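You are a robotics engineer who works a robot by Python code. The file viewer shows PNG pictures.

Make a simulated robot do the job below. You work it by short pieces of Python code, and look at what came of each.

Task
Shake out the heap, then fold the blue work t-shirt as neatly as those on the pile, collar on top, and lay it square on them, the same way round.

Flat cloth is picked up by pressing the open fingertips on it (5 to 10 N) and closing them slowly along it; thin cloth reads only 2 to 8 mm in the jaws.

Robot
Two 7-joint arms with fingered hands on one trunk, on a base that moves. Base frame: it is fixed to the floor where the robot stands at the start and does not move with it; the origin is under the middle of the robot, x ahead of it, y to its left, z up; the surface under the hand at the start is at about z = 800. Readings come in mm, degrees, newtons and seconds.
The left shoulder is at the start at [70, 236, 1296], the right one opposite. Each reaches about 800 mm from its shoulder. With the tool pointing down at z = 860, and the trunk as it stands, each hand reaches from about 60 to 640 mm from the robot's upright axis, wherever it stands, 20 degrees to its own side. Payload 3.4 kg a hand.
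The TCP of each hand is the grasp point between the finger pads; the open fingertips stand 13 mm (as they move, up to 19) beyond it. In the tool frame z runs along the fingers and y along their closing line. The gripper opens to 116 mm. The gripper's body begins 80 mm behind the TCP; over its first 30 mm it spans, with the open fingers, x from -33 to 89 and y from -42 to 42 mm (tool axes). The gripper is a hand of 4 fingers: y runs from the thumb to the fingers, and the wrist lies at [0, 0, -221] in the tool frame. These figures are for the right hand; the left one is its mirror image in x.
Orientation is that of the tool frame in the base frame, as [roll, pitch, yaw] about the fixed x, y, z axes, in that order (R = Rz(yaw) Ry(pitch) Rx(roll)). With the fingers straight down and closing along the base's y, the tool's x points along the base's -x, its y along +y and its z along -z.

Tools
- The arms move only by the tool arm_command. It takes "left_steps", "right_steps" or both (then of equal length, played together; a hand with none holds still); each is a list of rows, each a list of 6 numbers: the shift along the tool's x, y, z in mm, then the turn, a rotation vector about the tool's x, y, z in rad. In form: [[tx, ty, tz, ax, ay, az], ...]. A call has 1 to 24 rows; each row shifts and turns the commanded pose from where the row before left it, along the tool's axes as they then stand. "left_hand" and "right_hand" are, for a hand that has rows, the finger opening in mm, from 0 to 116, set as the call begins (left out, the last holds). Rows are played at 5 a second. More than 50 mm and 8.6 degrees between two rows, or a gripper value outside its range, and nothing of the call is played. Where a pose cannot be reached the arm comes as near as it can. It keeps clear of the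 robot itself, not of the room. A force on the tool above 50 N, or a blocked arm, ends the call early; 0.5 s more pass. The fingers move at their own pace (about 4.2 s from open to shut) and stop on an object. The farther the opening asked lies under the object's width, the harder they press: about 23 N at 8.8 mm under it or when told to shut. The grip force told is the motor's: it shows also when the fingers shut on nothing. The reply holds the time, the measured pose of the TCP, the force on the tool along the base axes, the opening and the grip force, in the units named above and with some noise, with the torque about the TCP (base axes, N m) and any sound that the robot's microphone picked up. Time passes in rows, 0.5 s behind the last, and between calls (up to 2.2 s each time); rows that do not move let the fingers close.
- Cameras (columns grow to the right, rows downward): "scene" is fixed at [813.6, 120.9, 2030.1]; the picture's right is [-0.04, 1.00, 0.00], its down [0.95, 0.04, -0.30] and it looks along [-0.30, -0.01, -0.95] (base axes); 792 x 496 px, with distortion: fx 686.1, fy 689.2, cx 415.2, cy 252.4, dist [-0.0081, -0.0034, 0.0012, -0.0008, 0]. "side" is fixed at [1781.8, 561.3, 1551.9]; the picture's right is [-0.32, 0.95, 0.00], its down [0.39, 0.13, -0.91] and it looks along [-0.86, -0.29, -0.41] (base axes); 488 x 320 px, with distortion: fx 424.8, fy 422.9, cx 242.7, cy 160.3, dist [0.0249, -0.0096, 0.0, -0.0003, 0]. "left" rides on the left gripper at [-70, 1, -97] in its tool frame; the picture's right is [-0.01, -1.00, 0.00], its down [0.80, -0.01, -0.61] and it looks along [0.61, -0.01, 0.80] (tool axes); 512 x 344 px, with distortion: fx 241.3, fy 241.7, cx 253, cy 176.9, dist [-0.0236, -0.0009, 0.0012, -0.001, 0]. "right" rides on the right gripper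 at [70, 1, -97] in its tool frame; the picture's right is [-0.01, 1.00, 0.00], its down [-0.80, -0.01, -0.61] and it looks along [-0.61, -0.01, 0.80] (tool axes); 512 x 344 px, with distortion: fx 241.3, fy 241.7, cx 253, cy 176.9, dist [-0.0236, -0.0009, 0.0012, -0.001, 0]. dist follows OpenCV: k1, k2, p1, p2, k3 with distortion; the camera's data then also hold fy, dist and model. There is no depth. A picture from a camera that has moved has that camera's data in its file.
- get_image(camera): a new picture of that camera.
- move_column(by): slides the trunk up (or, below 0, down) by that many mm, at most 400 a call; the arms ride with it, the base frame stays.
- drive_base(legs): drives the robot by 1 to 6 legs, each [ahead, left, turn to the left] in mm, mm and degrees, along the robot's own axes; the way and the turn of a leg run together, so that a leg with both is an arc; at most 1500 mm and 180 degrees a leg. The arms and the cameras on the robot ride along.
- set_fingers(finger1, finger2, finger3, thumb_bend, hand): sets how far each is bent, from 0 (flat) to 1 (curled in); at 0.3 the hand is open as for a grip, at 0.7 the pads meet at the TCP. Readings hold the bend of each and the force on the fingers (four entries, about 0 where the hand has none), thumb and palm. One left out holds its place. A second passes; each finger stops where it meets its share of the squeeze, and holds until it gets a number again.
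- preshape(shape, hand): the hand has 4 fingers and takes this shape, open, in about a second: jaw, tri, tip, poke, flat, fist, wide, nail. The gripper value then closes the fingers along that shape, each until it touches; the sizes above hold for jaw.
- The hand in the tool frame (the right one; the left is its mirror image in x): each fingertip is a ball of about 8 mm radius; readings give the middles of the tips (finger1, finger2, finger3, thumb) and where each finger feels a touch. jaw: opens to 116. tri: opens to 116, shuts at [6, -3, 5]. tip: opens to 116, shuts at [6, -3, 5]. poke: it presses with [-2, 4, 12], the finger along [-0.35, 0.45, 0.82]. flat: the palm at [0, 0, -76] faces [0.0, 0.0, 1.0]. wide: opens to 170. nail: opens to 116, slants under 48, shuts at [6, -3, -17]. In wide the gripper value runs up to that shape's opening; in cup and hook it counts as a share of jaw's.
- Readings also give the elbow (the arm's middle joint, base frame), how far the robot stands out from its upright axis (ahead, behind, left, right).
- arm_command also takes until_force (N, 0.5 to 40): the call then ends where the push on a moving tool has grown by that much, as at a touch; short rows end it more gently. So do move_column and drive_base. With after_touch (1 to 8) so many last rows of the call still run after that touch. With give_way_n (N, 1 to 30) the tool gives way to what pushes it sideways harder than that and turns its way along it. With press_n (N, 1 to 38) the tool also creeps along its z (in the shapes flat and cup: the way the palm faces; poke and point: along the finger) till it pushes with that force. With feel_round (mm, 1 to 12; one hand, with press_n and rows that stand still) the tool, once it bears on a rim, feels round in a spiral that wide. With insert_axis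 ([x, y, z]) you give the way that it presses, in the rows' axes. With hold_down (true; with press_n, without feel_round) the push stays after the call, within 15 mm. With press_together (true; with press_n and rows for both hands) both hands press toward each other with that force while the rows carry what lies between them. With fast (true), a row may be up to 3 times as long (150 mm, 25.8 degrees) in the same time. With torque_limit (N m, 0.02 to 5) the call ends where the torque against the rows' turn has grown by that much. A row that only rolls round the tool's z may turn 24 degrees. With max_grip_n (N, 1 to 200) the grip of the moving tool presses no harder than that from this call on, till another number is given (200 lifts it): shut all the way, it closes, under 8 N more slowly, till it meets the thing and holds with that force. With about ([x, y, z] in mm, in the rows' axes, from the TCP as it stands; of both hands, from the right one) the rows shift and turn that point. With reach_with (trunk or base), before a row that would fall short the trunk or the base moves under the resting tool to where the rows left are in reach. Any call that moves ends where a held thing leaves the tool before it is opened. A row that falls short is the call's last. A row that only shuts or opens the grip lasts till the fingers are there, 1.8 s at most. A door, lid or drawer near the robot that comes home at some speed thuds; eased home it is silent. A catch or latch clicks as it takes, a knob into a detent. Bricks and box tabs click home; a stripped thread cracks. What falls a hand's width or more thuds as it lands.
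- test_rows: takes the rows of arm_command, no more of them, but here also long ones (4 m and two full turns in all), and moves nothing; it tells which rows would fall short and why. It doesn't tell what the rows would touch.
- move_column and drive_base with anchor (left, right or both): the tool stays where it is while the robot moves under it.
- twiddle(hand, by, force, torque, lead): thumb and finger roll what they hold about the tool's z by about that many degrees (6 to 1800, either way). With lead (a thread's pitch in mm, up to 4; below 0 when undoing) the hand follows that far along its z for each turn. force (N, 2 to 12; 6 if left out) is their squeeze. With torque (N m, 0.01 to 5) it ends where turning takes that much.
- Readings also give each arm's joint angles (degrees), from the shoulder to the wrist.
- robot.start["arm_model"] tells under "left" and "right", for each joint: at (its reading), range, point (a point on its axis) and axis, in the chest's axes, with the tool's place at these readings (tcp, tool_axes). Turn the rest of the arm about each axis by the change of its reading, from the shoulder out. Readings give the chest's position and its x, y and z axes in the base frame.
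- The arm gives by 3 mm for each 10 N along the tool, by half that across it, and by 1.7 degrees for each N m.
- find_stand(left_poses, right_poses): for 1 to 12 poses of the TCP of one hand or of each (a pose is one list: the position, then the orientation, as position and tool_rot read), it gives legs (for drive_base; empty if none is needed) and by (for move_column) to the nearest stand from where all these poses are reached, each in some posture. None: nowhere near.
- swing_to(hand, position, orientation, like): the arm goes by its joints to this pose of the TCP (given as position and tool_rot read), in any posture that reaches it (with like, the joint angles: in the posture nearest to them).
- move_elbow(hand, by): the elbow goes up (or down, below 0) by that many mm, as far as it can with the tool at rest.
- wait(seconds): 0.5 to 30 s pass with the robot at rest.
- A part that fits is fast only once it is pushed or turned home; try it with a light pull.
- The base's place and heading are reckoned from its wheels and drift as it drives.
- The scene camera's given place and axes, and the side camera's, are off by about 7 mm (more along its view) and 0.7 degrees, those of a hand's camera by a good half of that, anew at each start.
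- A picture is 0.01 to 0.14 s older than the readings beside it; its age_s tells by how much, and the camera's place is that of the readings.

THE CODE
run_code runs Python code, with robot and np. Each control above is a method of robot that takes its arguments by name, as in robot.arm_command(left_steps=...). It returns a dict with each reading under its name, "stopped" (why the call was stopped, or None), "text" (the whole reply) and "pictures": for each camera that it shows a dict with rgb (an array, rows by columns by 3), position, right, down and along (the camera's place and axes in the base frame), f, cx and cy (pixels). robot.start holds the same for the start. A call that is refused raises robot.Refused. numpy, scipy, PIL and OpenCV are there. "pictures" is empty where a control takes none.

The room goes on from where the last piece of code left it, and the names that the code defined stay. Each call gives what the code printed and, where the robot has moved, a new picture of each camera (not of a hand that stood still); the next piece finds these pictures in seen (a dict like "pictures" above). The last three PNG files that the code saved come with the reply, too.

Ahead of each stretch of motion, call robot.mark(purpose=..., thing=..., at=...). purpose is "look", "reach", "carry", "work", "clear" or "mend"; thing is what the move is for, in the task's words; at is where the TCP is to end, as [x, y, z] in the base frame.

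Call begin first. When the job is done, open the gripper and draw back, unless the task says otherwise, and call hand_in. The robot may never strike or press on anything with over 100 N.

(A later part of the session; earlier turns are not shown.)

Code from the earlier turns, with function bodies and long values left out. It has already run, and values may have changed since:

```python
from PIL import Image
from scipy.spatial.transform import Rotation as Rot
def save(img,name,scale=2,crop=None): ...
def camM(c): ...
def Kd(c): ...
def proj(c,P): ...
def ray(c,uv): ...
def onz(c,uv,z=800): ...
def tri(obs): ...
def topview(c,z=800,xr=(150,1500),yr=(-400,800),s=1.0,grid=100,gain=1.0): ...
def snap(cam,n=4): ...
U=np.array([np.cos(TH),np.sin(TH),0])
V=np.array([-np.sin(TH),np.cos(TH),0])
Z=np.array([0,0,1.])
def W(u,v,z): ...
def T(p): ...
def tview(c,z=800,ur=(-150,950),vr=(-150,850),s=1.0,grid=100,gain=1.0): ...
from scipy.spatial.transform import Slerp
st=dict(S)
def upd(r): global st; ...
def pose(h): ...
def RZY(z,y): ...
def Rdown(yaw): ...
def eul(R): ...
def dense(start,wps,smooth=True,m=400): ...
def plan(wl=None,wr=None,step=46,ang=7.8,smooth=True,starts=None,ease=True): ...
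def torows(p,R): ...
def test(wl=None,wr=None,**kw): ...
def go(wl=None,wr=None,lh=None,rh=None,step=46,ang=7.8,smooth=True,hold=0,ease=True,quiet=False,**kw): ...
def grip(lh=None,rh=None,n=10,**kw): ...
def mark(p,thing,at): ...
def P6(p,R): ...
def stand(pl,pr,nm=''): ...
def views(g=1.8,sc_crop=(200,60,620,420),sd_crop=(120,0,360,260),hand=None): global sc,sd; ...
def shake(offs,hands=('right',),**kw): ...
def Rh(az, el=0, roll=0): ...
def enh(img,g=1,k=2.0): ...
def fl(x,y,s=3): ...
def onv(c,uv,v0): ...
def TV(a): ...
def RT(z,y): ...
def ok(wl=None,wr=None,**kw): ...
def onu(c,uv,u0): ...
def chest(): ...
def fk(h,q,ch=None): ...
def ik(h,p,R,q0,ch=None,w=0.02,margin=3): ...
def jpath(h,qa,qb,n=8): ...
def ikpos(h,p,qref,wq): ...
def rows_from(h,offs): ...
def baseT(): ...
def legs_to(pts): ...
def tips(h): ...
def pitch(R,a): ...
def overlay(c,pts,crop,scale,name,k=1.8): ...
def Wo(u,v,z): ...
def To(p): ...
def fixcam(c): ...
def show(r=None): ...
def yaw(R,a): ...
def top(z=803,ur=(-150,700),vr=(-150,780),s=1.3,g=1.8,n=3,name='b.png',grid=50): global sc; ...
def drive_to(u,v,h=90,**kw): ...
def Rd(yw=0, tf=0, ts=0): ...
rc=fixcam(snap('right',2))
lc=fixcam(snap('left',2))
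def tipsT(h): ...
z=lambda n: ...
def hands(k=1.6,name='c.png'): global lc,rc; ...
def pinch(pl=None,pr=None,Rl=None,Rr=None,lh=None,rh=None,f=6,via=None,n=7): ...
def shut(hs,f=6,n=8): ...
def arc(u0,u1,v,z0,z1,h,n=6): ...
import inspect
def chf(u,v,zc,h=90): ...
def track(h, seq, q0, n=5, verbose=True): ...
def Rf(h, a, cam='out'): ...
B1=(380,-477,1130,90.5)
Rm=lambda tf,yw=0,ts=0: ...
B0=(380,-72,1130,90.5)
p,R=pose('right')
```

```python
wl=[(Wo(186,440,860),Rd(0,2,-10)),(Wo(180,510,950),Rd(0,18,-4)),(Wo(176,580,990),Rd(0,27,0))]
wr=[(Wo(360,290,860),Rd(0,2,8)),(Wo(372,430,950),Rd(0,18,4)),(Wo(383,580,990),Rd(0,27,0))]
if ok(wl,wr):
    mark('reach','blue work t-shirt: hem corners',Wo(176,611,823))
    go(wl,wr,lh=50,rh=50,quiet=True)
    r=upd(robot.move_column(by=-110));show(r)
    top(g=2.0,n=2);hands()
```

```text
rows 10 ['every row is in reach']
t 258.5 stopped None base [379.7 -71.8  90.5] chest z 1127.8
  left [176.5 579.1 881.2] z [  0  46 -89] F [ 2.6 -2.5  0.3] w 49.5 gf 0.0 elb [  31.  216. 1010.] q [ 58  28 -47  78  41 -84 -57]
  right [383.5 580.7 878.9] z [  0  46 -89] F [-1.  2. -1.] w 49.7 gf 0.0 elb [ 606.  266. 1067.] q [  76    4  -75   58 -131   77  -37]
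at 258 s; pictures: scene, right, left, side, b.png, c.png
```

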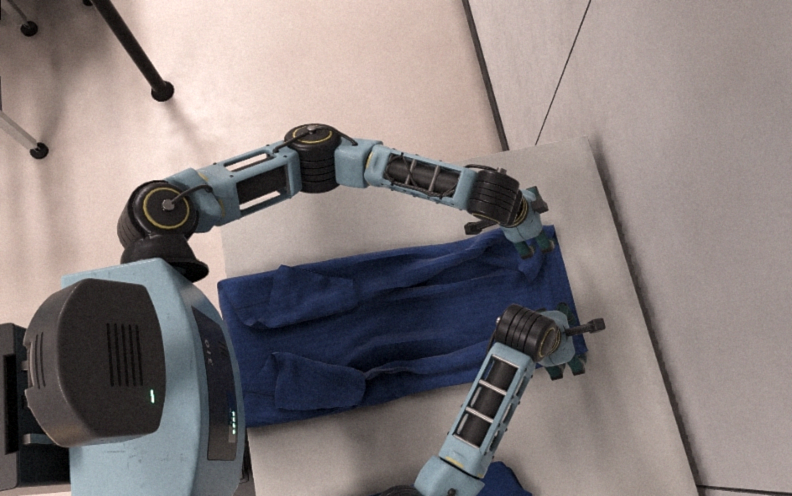

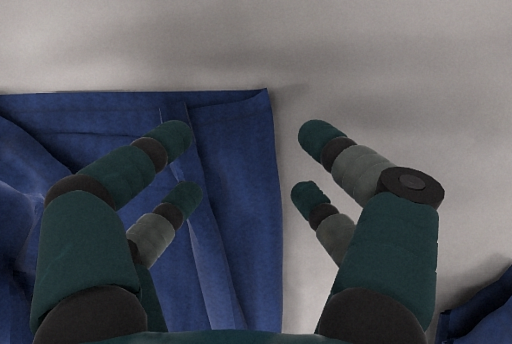

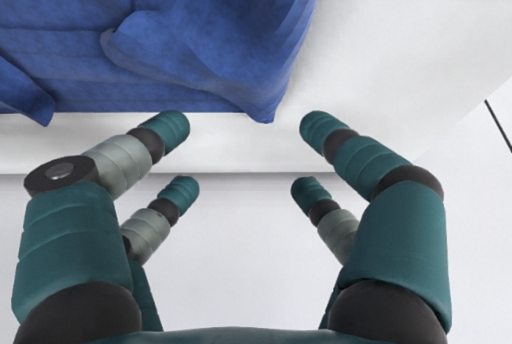

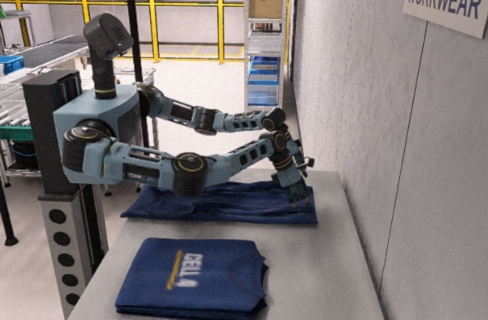

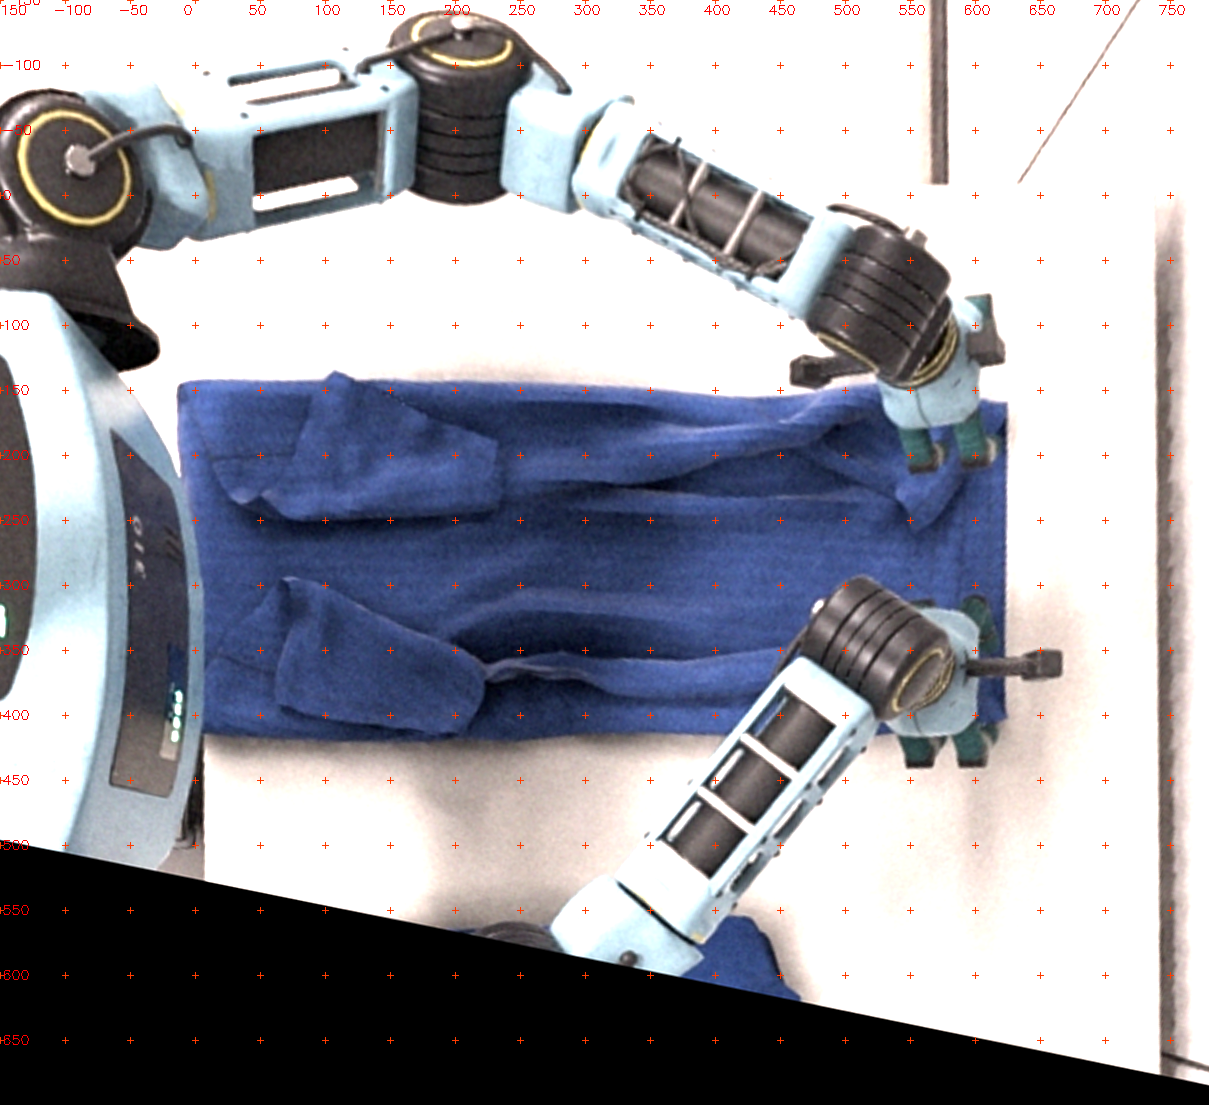

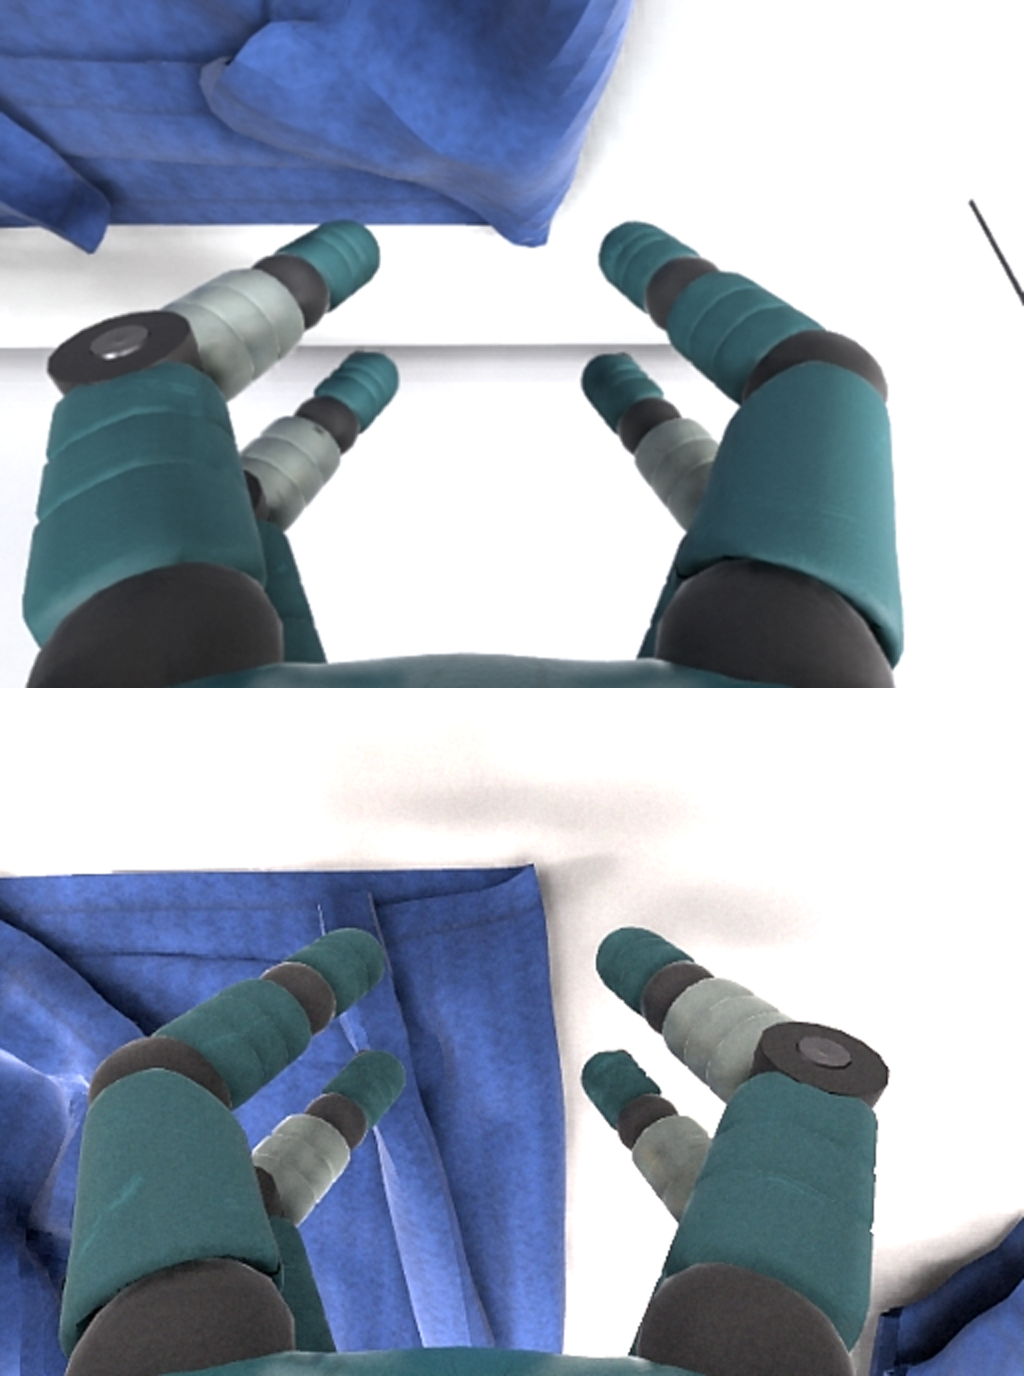

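```python
sd=snap('side',4)
save(enh(sd['rgb'],1,1.8),'a.png',5,(110,165,330,320))
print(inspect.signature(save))
for c,pts in((rc,[(267,89),(273,130),(281,200),(283,260),(130,92)]),(lc,[(272,120),(285,95),(300,45),(313,10),(150,112),(102,38)])):
    print([np.round(T(p)).tolist() for p in onz(c,np.array(pts,float),804)])
a=tview(lc,805,(100,300),(450,680),s=3,grid=50,gain=1.2);b=tview(rc,805,(260,460),(450,680),s=3,grid=50,gain=2)
Image.fromarray(np.hstack([a,b])).save('c.png')
```

```text
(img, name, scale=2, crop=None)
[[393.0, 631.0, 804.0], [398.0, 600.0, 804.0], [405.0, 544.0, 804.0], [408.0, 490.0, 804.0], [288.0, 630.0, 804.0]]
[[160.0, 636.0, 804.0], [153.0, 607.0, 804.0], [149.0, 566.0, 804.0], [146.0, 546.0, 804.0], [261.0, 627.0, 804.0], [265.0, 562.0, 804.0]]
at 258 s; pictures: a.png, c.png
```

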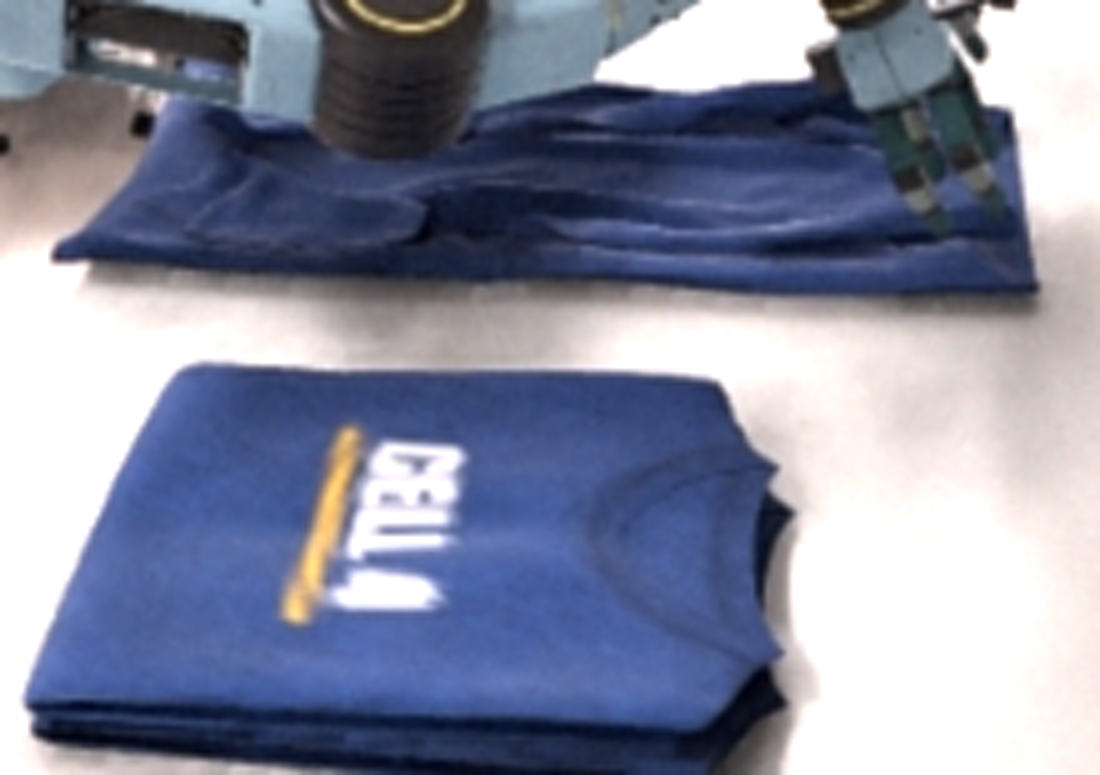

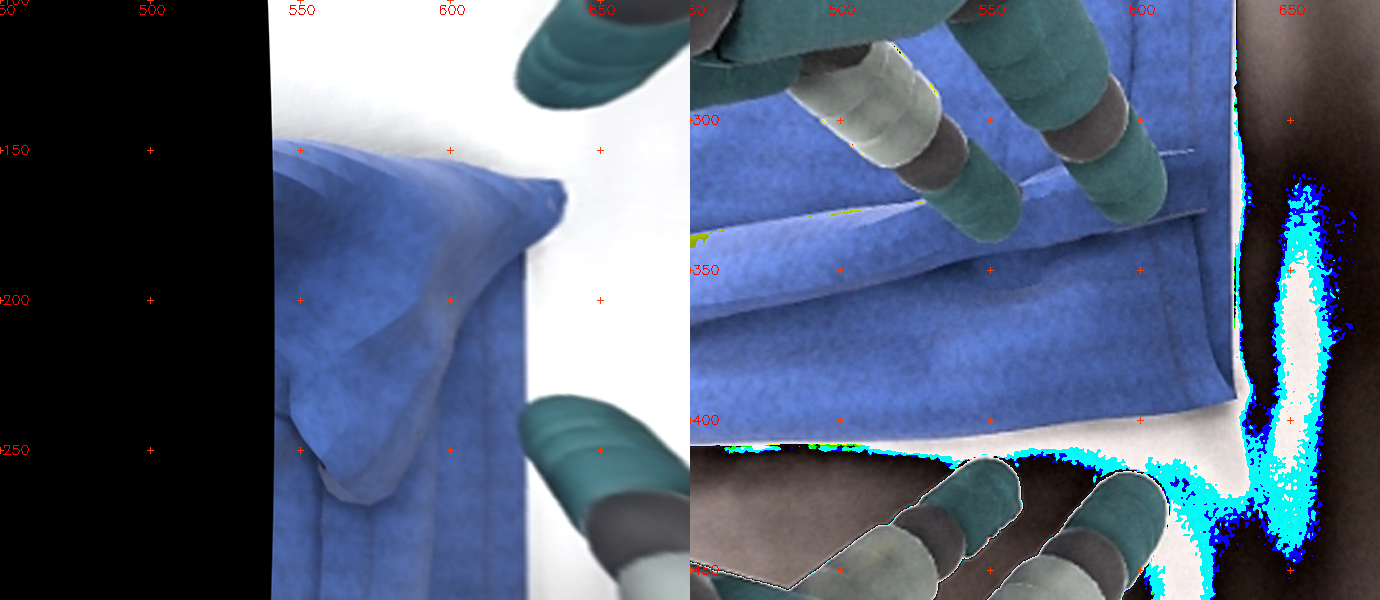

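```python
sc=snap('scene',6)
Image.fromarray(tview(sc,808,(110,450),(150,660),s=2.6,grid=50,gain=2.6)).save('b.png')
sd=snap('side',8)
save(enh(sd['rgb'],1,2.2),'a.png',9,(185,170,325,232))
rc=fixcam(snap('right',4))
save(enh(rc['rgb'],1,2.4),'c.png',2.5)
for P in [(150,500,800),(175,500,820),(175,500,840),(190,330,820),(190,330,840),(365,280,820),(365,280,840),(415,280,800)]:
    uv=proj(sd,np.array([W(*P)]))[0];print(P,np.round((uv-[185,170])*9))
```

```text
(150, 500, 800) [868. 145.]
(175, 500, 820) [869. 130.]
(175, 500, 840) [871.  87.]
(190, 330, 820) [455. 130.]
(190, 330, 840) [455.  87.]
(365, 280, 820) [273. 342.]
(365, 280, 840) [272. 295.]
(415, 280, 800) [255. 460.]
at 258 s; pictures: b.png, a.png, c.png
```

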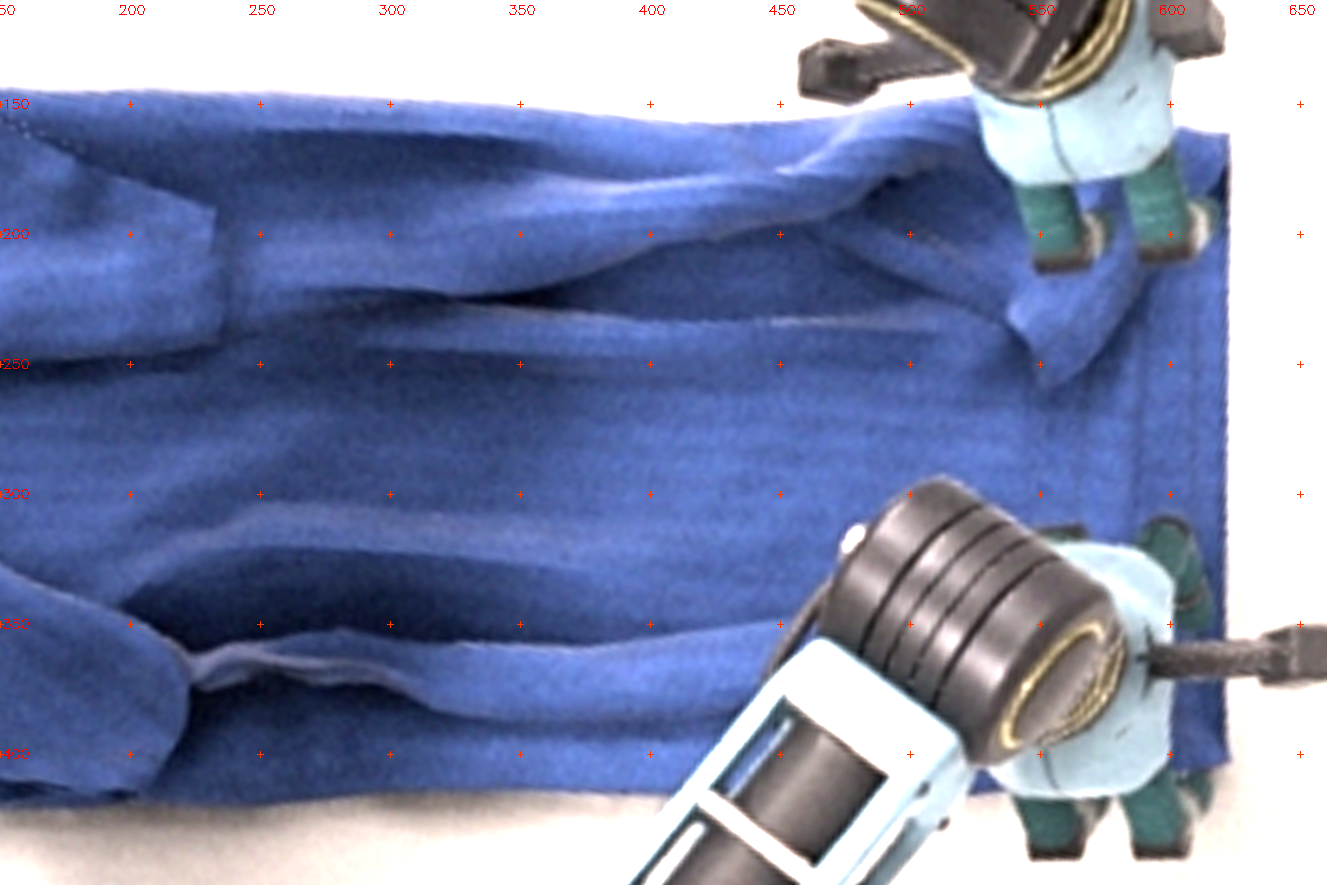

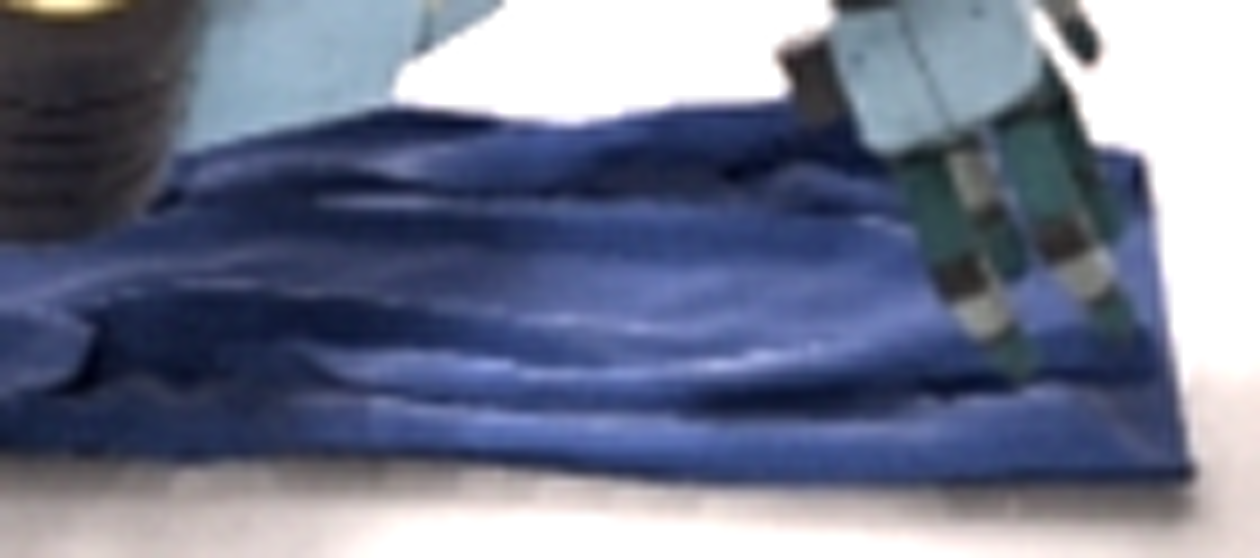

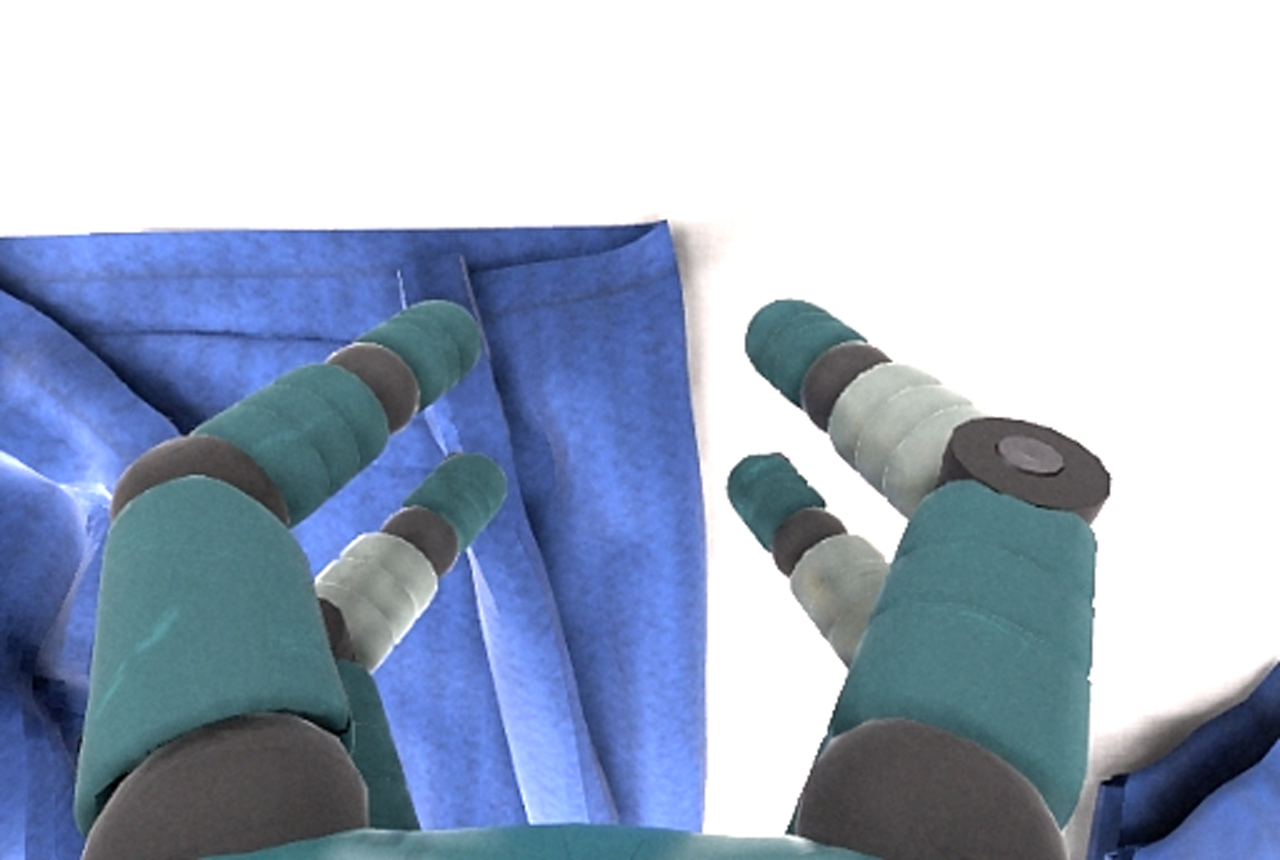

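```python
wl=[(Wo(172,520,880),Rd(0,20,0)),(Wo(172,492,855),Rd(0,14,0)),(Wo(186,490,825),Rd(0,14,0))]
wr=[(Wo(355,400,895),Rd(0,16,4)),(Wo(348,276,866),Rd(0,10,8)),(Wo(378,272,826),Rd(0,10,8))]
if ok(wl,wr,step=36):
    mark('work','blue work t-shirt: pat the folded sides flat',Wo(186,490,820))
    go(wl,wr,lh=8,rh=8,step=36,quiet=True)
    r=upd(robot.arm_command(left_steps=z(4),right_steps=z(4),press_n=6));show(r)
```

```text
rows 12 ['every row is in reach']
t 263.4 stopped None base [379.7 -71.8  90.5] chest z 1128.1
  left [185.9 490.2 822.1] z [  0  24 -97] F [ 2.9 -2.1  2.1] w 8.8 gf 4.4 elb [ 15. 188. 982.] q [ 49  32 -48  89  46 -93 -52]
  right [378.1 271.8 820.3] z [ 13  17 -98] F [-2.2  0.6  6.4] w 8.6 gf 0.1 elb [ 650.  264. 1068.] q [  78   14  -97  113 -113   95   12]
at 264 s; pictures: scene, right, left, side
```

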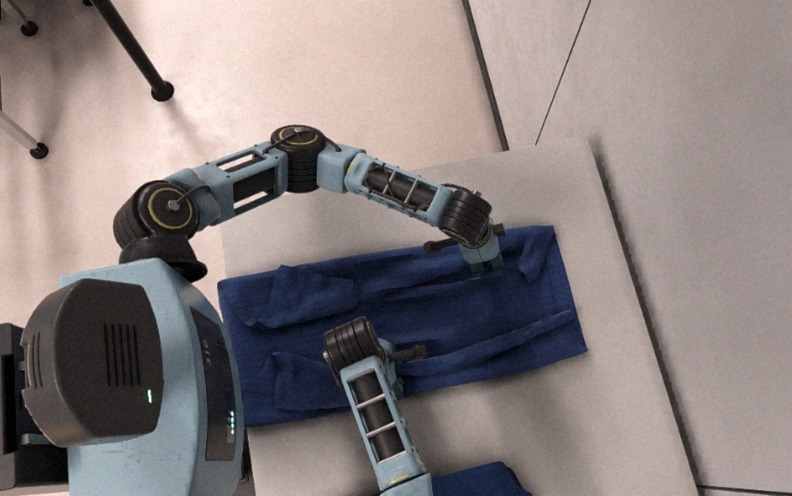

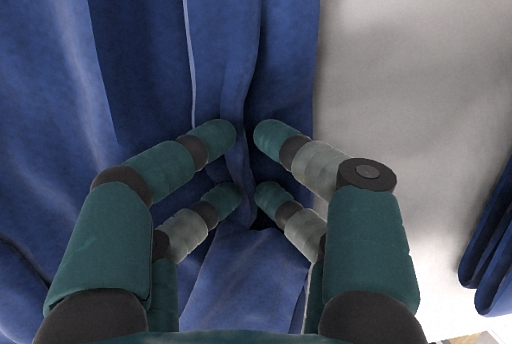

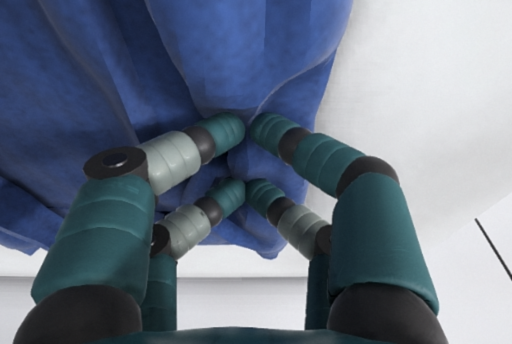

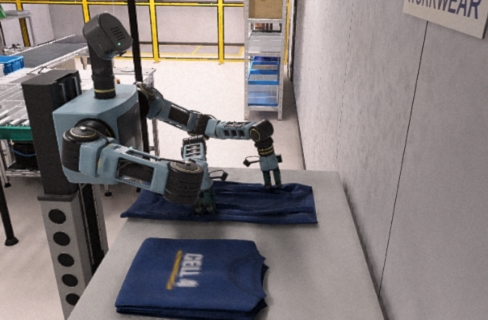

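```python
wl=[(Wo(186,486,850),Rd(0,14,0)),(Wo(190,400,880),Rd(0,14,-2)),(Wo(192,324,860),Rd(0,12,-4)),(Wo(200,320,824),Rd(0,12,-4))]
wr=[(Wo(378,276,850),Rd(0,10,8)),(Wo(378,380,885),Rd(0,17,4)),(Wo(378,520,885),Rd(0,25,0)),(Wo(378,590,870),Rd(0,27,0))]
if ok(wl,wr,step=40):
    mark('work','blue work t-shirt: pat the folded sides flat',Wo(200,320,820))
    go(wl,wr,lh=13,rh=50,step=40,quiet=True)
    r=upd(robot.arm_command(left_steps=z(4),press_n=6));show(r)
    sd=snap('side',4);save(enh(sd['rgb'],1,2.2),'a.png',9,(185,170,325,232))
    top(g=2.3,n=3,ur=(50,500),vr=(-50,680),s=1.8)
```

```text
rows 10 ['every row is in reach']
t 267.8 stopped None base [379.7 -71.8  90.5] chest z 1127.6
  left [200.  320.1 822.2] z [ -7  21 -98] F [ 1.8 -2.3  2.2] w 14.1 gf 0.0 elb [-49. 131. 986.] q [  40   49  -56  129   48 -101  -25]
  right [378.7 590.8 867.4] z [  1  45 -89] F [-0.6  1.9 -1.2] w 51.0 gf 0.1 elb [ 589.  270. 1095.] q [  83    1  -91   50 -117   69  -35]
at 268 s; pictures: scene, right, left, side, a.png, b.png
```

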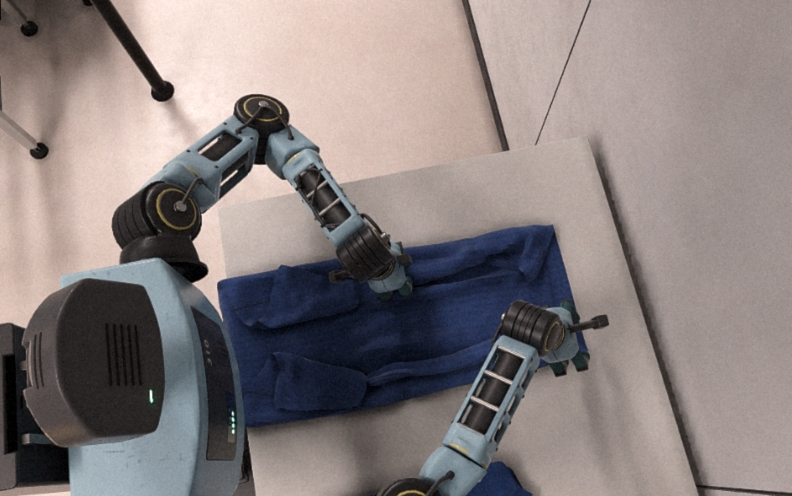

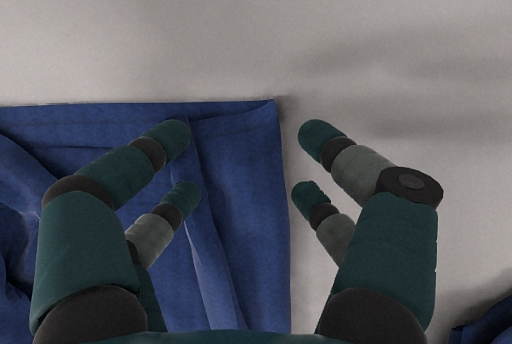

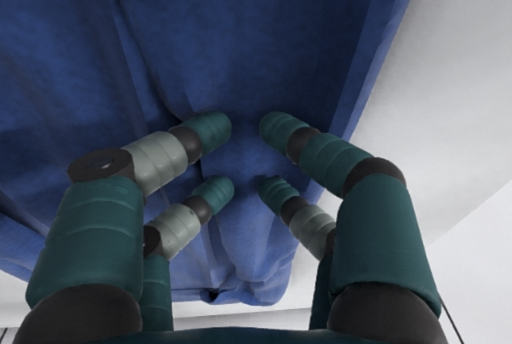

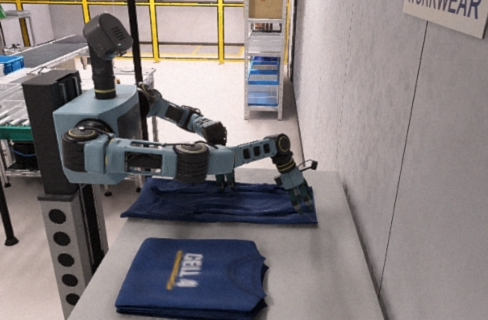

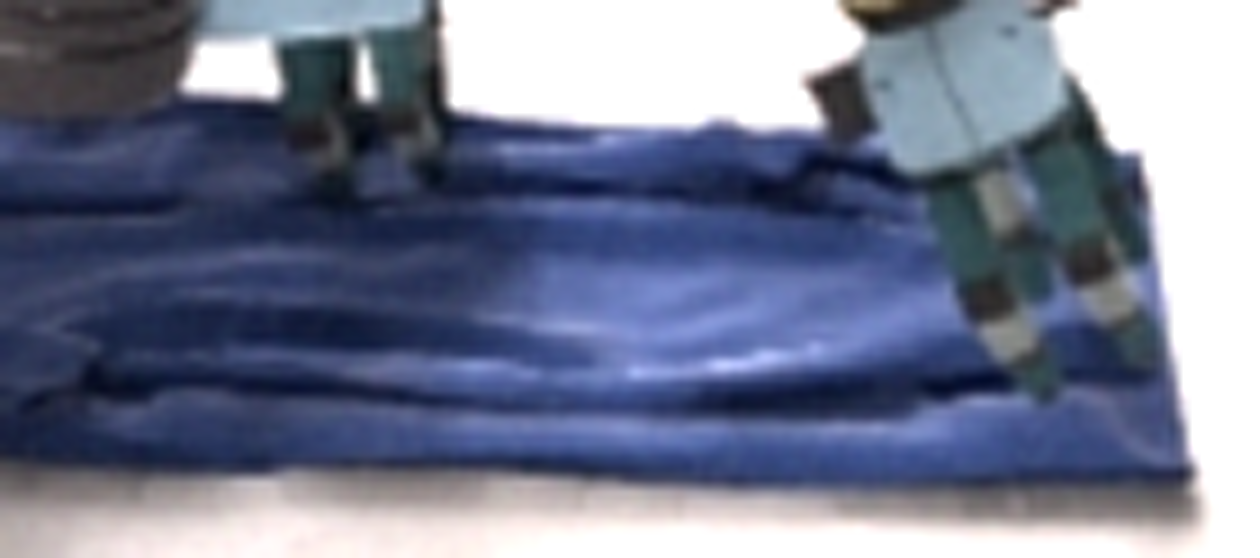

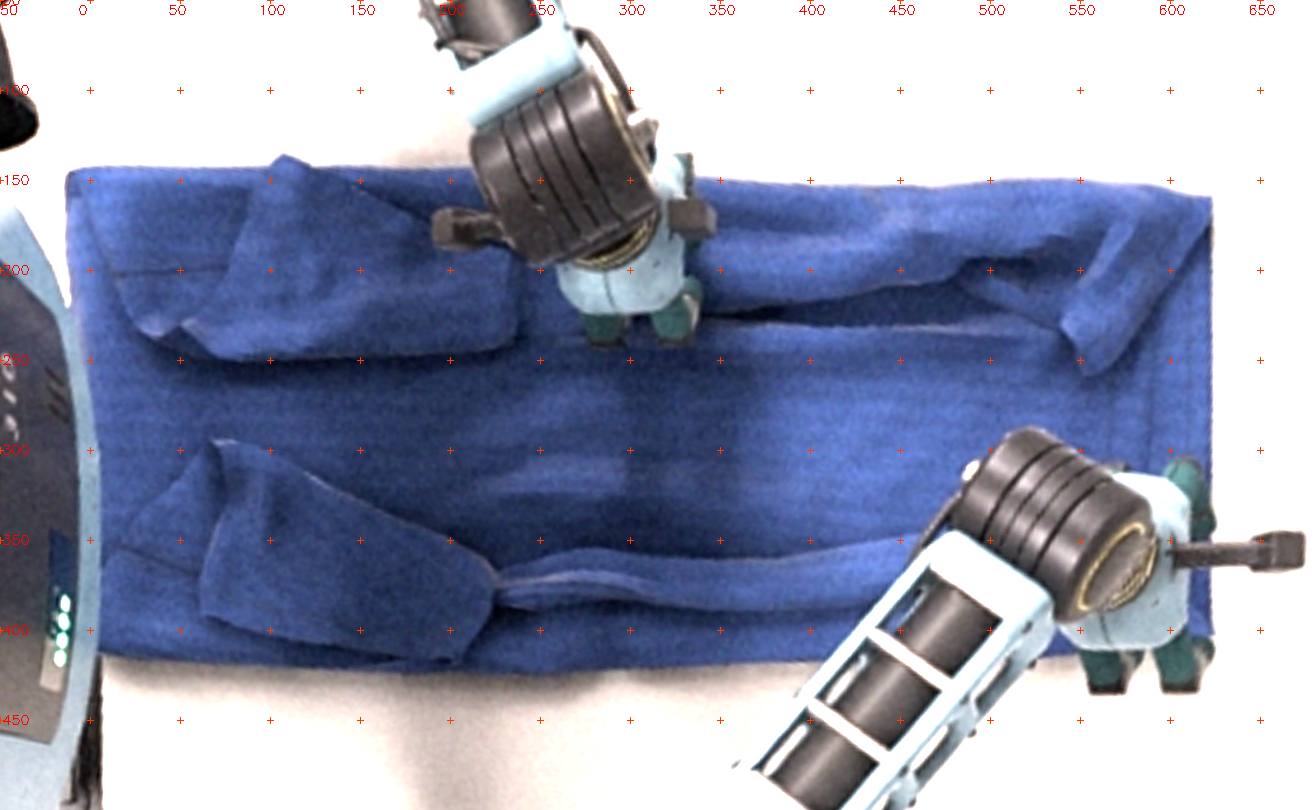

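```python
mark('reach','blue work t-shirt: hem corners',Wo(176,611,825))
Rg=Rd(0,27,0)
r=pinch(Wo(175,610,827),Wo(378,610,827),Rg,Rg,lh=50,rh=50,n=5,
  via=([(Wo(198,326,858),Rd(0,13,-4)),(Wo(185,460,885),Rd(0,20,-2)),(Wo(175,595,862),Rg)],
       [(Wo(378,594,865),Rg),(Wo(378,598,862),Rg),(Wo(378,602,855),Rg)]))
hands()
```

```text
rows 9 ['every row is in reach']
t 272.8 stopped None base [379.8 -71.8  90.5] chest z 1127.7
  left [174.8 611.5 824.7] z [  0  45 -89] F [ 2.8 -3.3  1. ] w 49.9 gf 0.1 elb [  56.  229. 1014.] q [ 60  23 -54  61  42 -71 -61]
  right [377.5 612.3 824.2] z [ -1  45 -89] F [-0.8  0.7  5.4] w 50.6 gf 0.1 elb [ 545.  259. 1075.] q [  79   -8  -90   29 -115   60  -45]
at 273 s; pictures: scene, right, left, side, c.png
```

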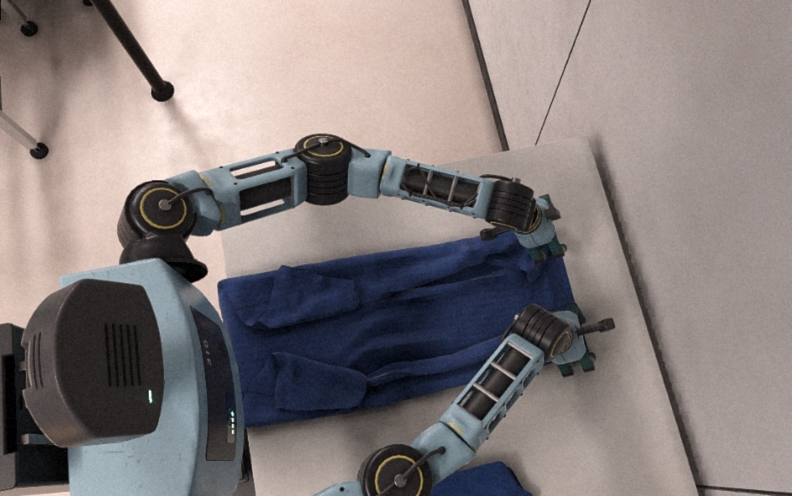

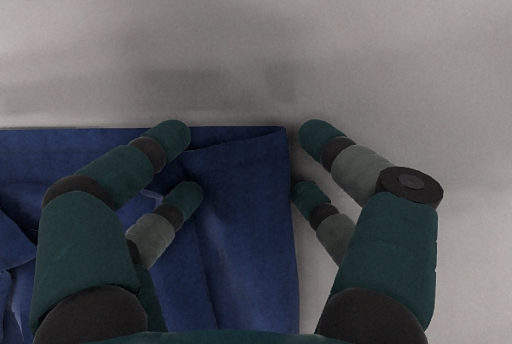

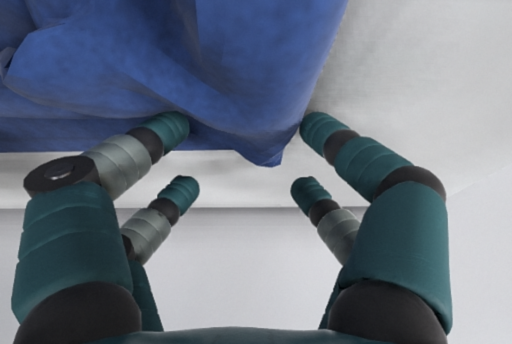

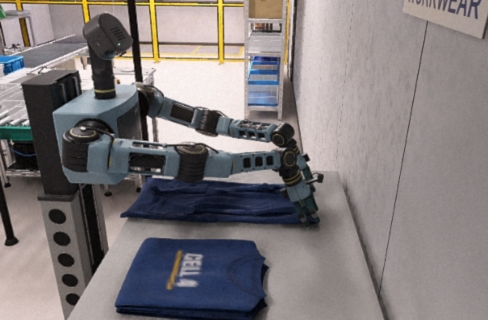

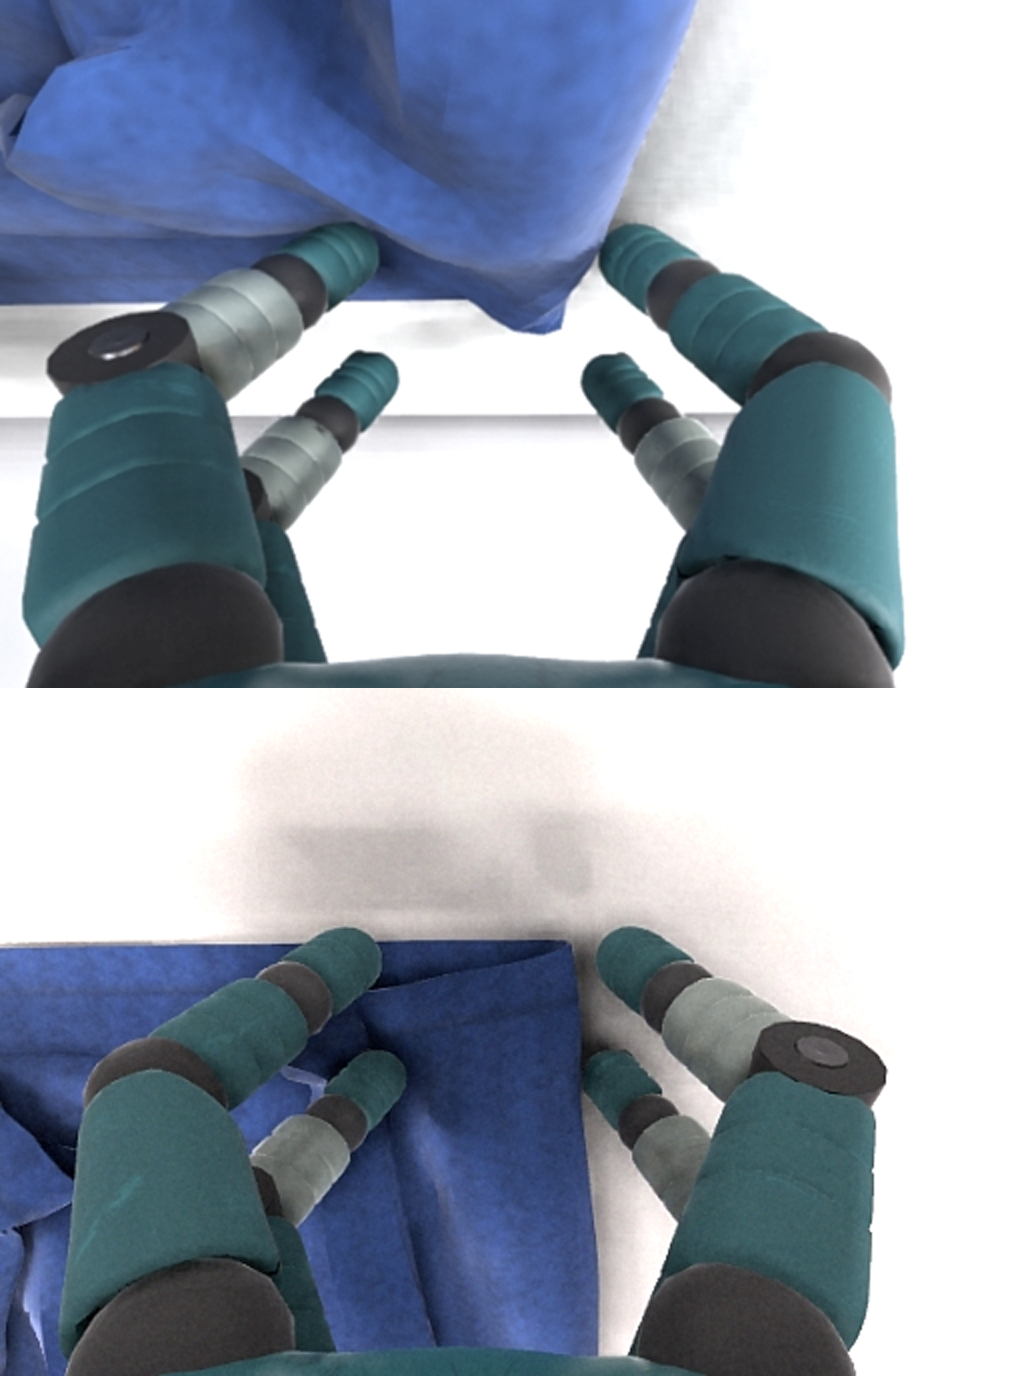

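```python
mark('work','blue work t-shirt: pinch the hem corners',Wo(176,611,825))
r=shut(['left','right'],f=7,n=7)
hands()
```

```text
t 277.1 stopped None base [379.8 -71.8  90.5] chest z 1127.7
  left [175.3 612.6 822.6] z [  0  45 -89] F [ 3.7 -3.1  5.2] w 0.0 gf 23.0 elb [  59.  230. 1014.] q [ 61  22 -54  60  42 -70 -62]
  right [376.5 613.1 822.9] z [ -1  45 -89] F [-2.6 -0.2  8.9] w 0.0 gf 22.7 elb [ 537.  256. 1074.] q [  78  -10  -90   26 -115   59  -47]
at 277 s; pictures: scene, right, left, side, c.png
```

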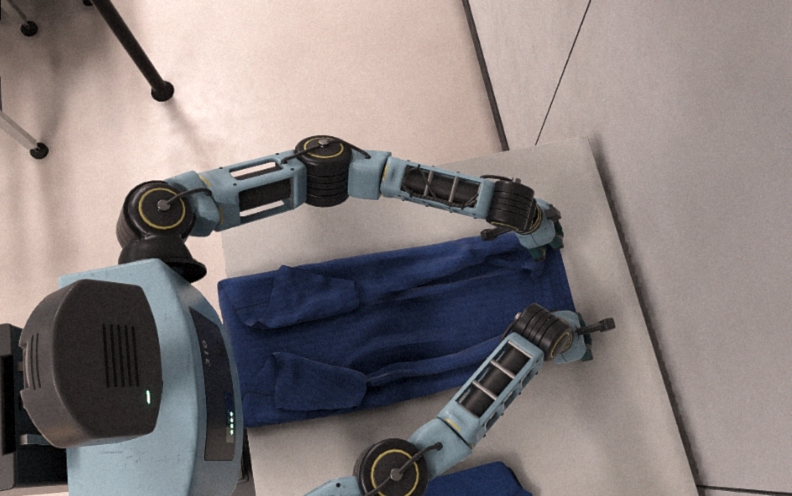

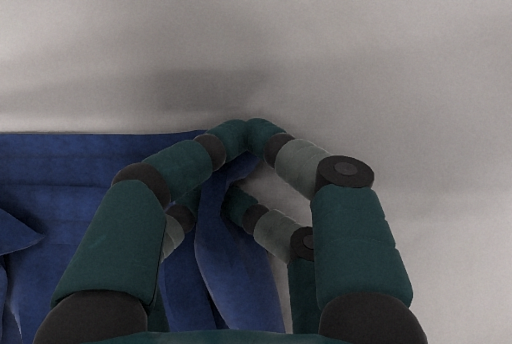

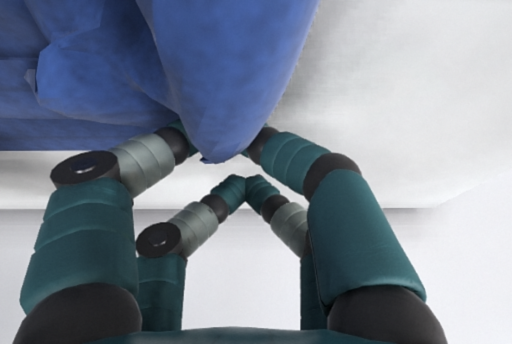

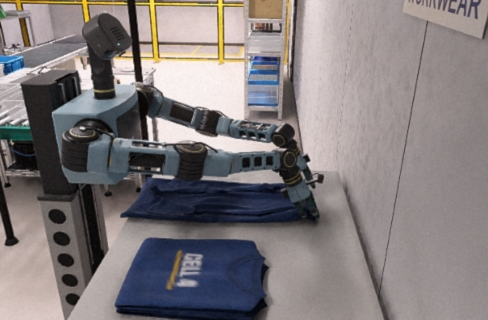

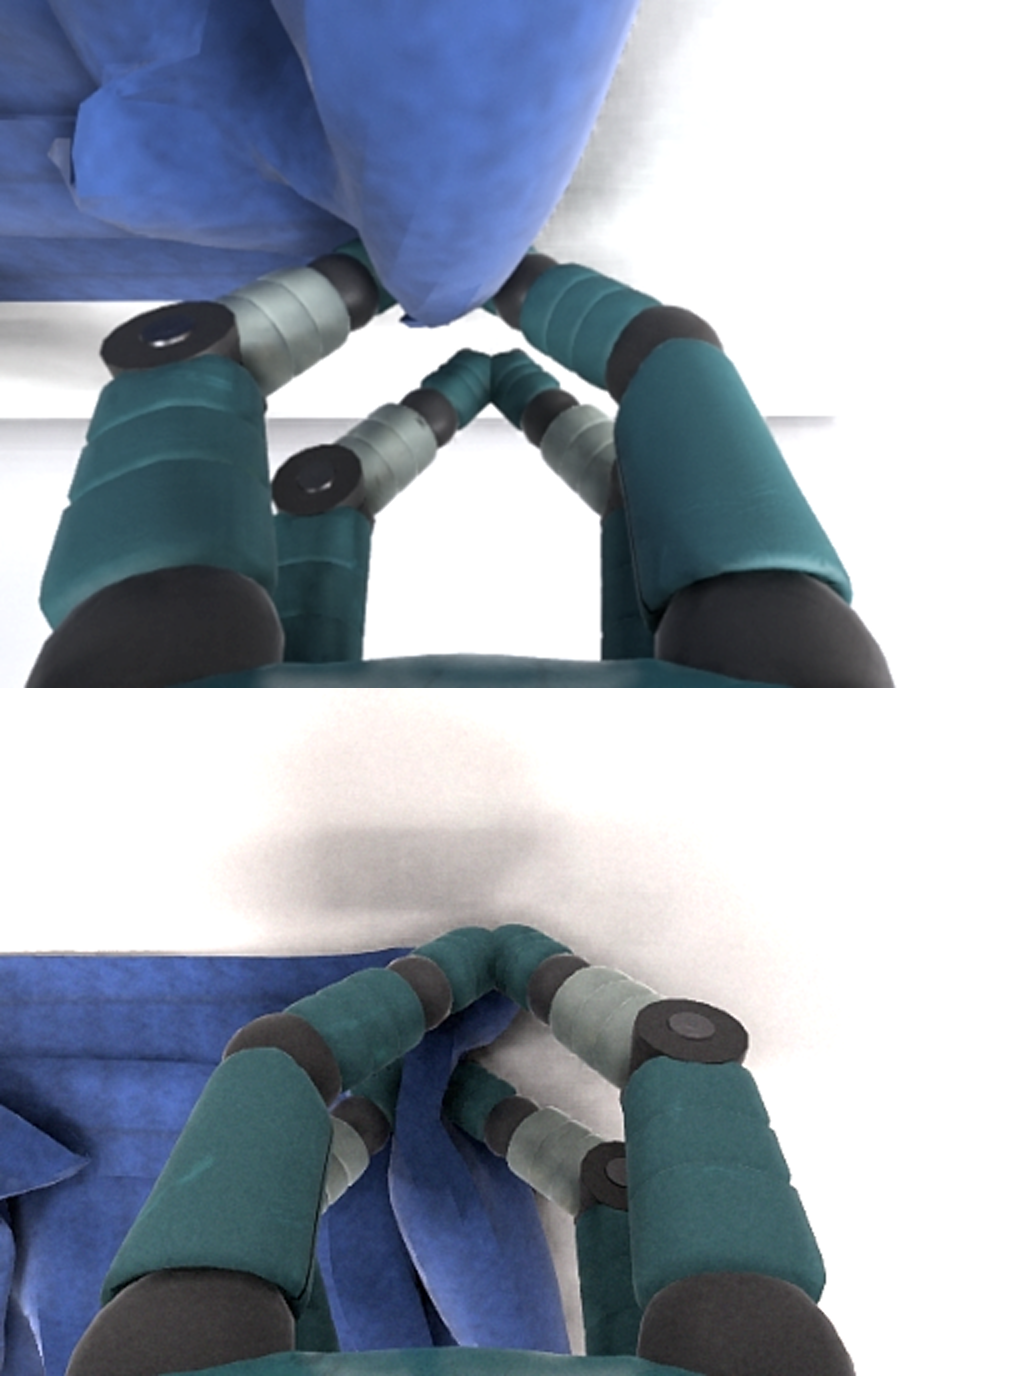

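```python
wl=[(Wo(175,600,850),Rd(0,29,0)),(Wo(176,565,895),Rd(0,34,0)),(Wo(177,515,945),Rd(0,40,0))]
wr=[(Wo(377,600,850),Rd(0,29,0)),(Wo(378,565,895),Rd(0,34,0)),(Wo(379,515,945),Rd(0,40,0))]
if ok(wl,wr,step=24):
    mark('work','blue work t-shirt: fold the hem up to the shoulders',Wo(177,10,835))
    go(wl,wr,step=24)
    top(g=2.3,n=2,ur=(50,500),vr=(-50,680),s=1.8)
    sd=snap('side',3);save(enh(sd['rgb'],1,2.0),'a.png',6,(110,120,330,240))
```

```text
rows 8 ['every row is in reach']
t 279.5 stopped None base [379.8 -71.8  90.5] chest z 1127.6
  left [176.9 516.2 941.3] z [ -1  65 -76] F [ 2.4 -2.9  0. ] w 0.0 gf 23.3 elb [ -33.  172. 1015.] q [ 53  44 -49 110  38 -84 -41]
  right [379.2 515.1 939.9] z [  1  65 -76] F [-1.3  2.7 -1.7] w 0.0 gf 22.7 elb [ 665.  269. 1130.] q [  91   17  -94   93 -130   79   -8]
at 280 s; pictures: scene, right, left, side, b.png, a.png
```

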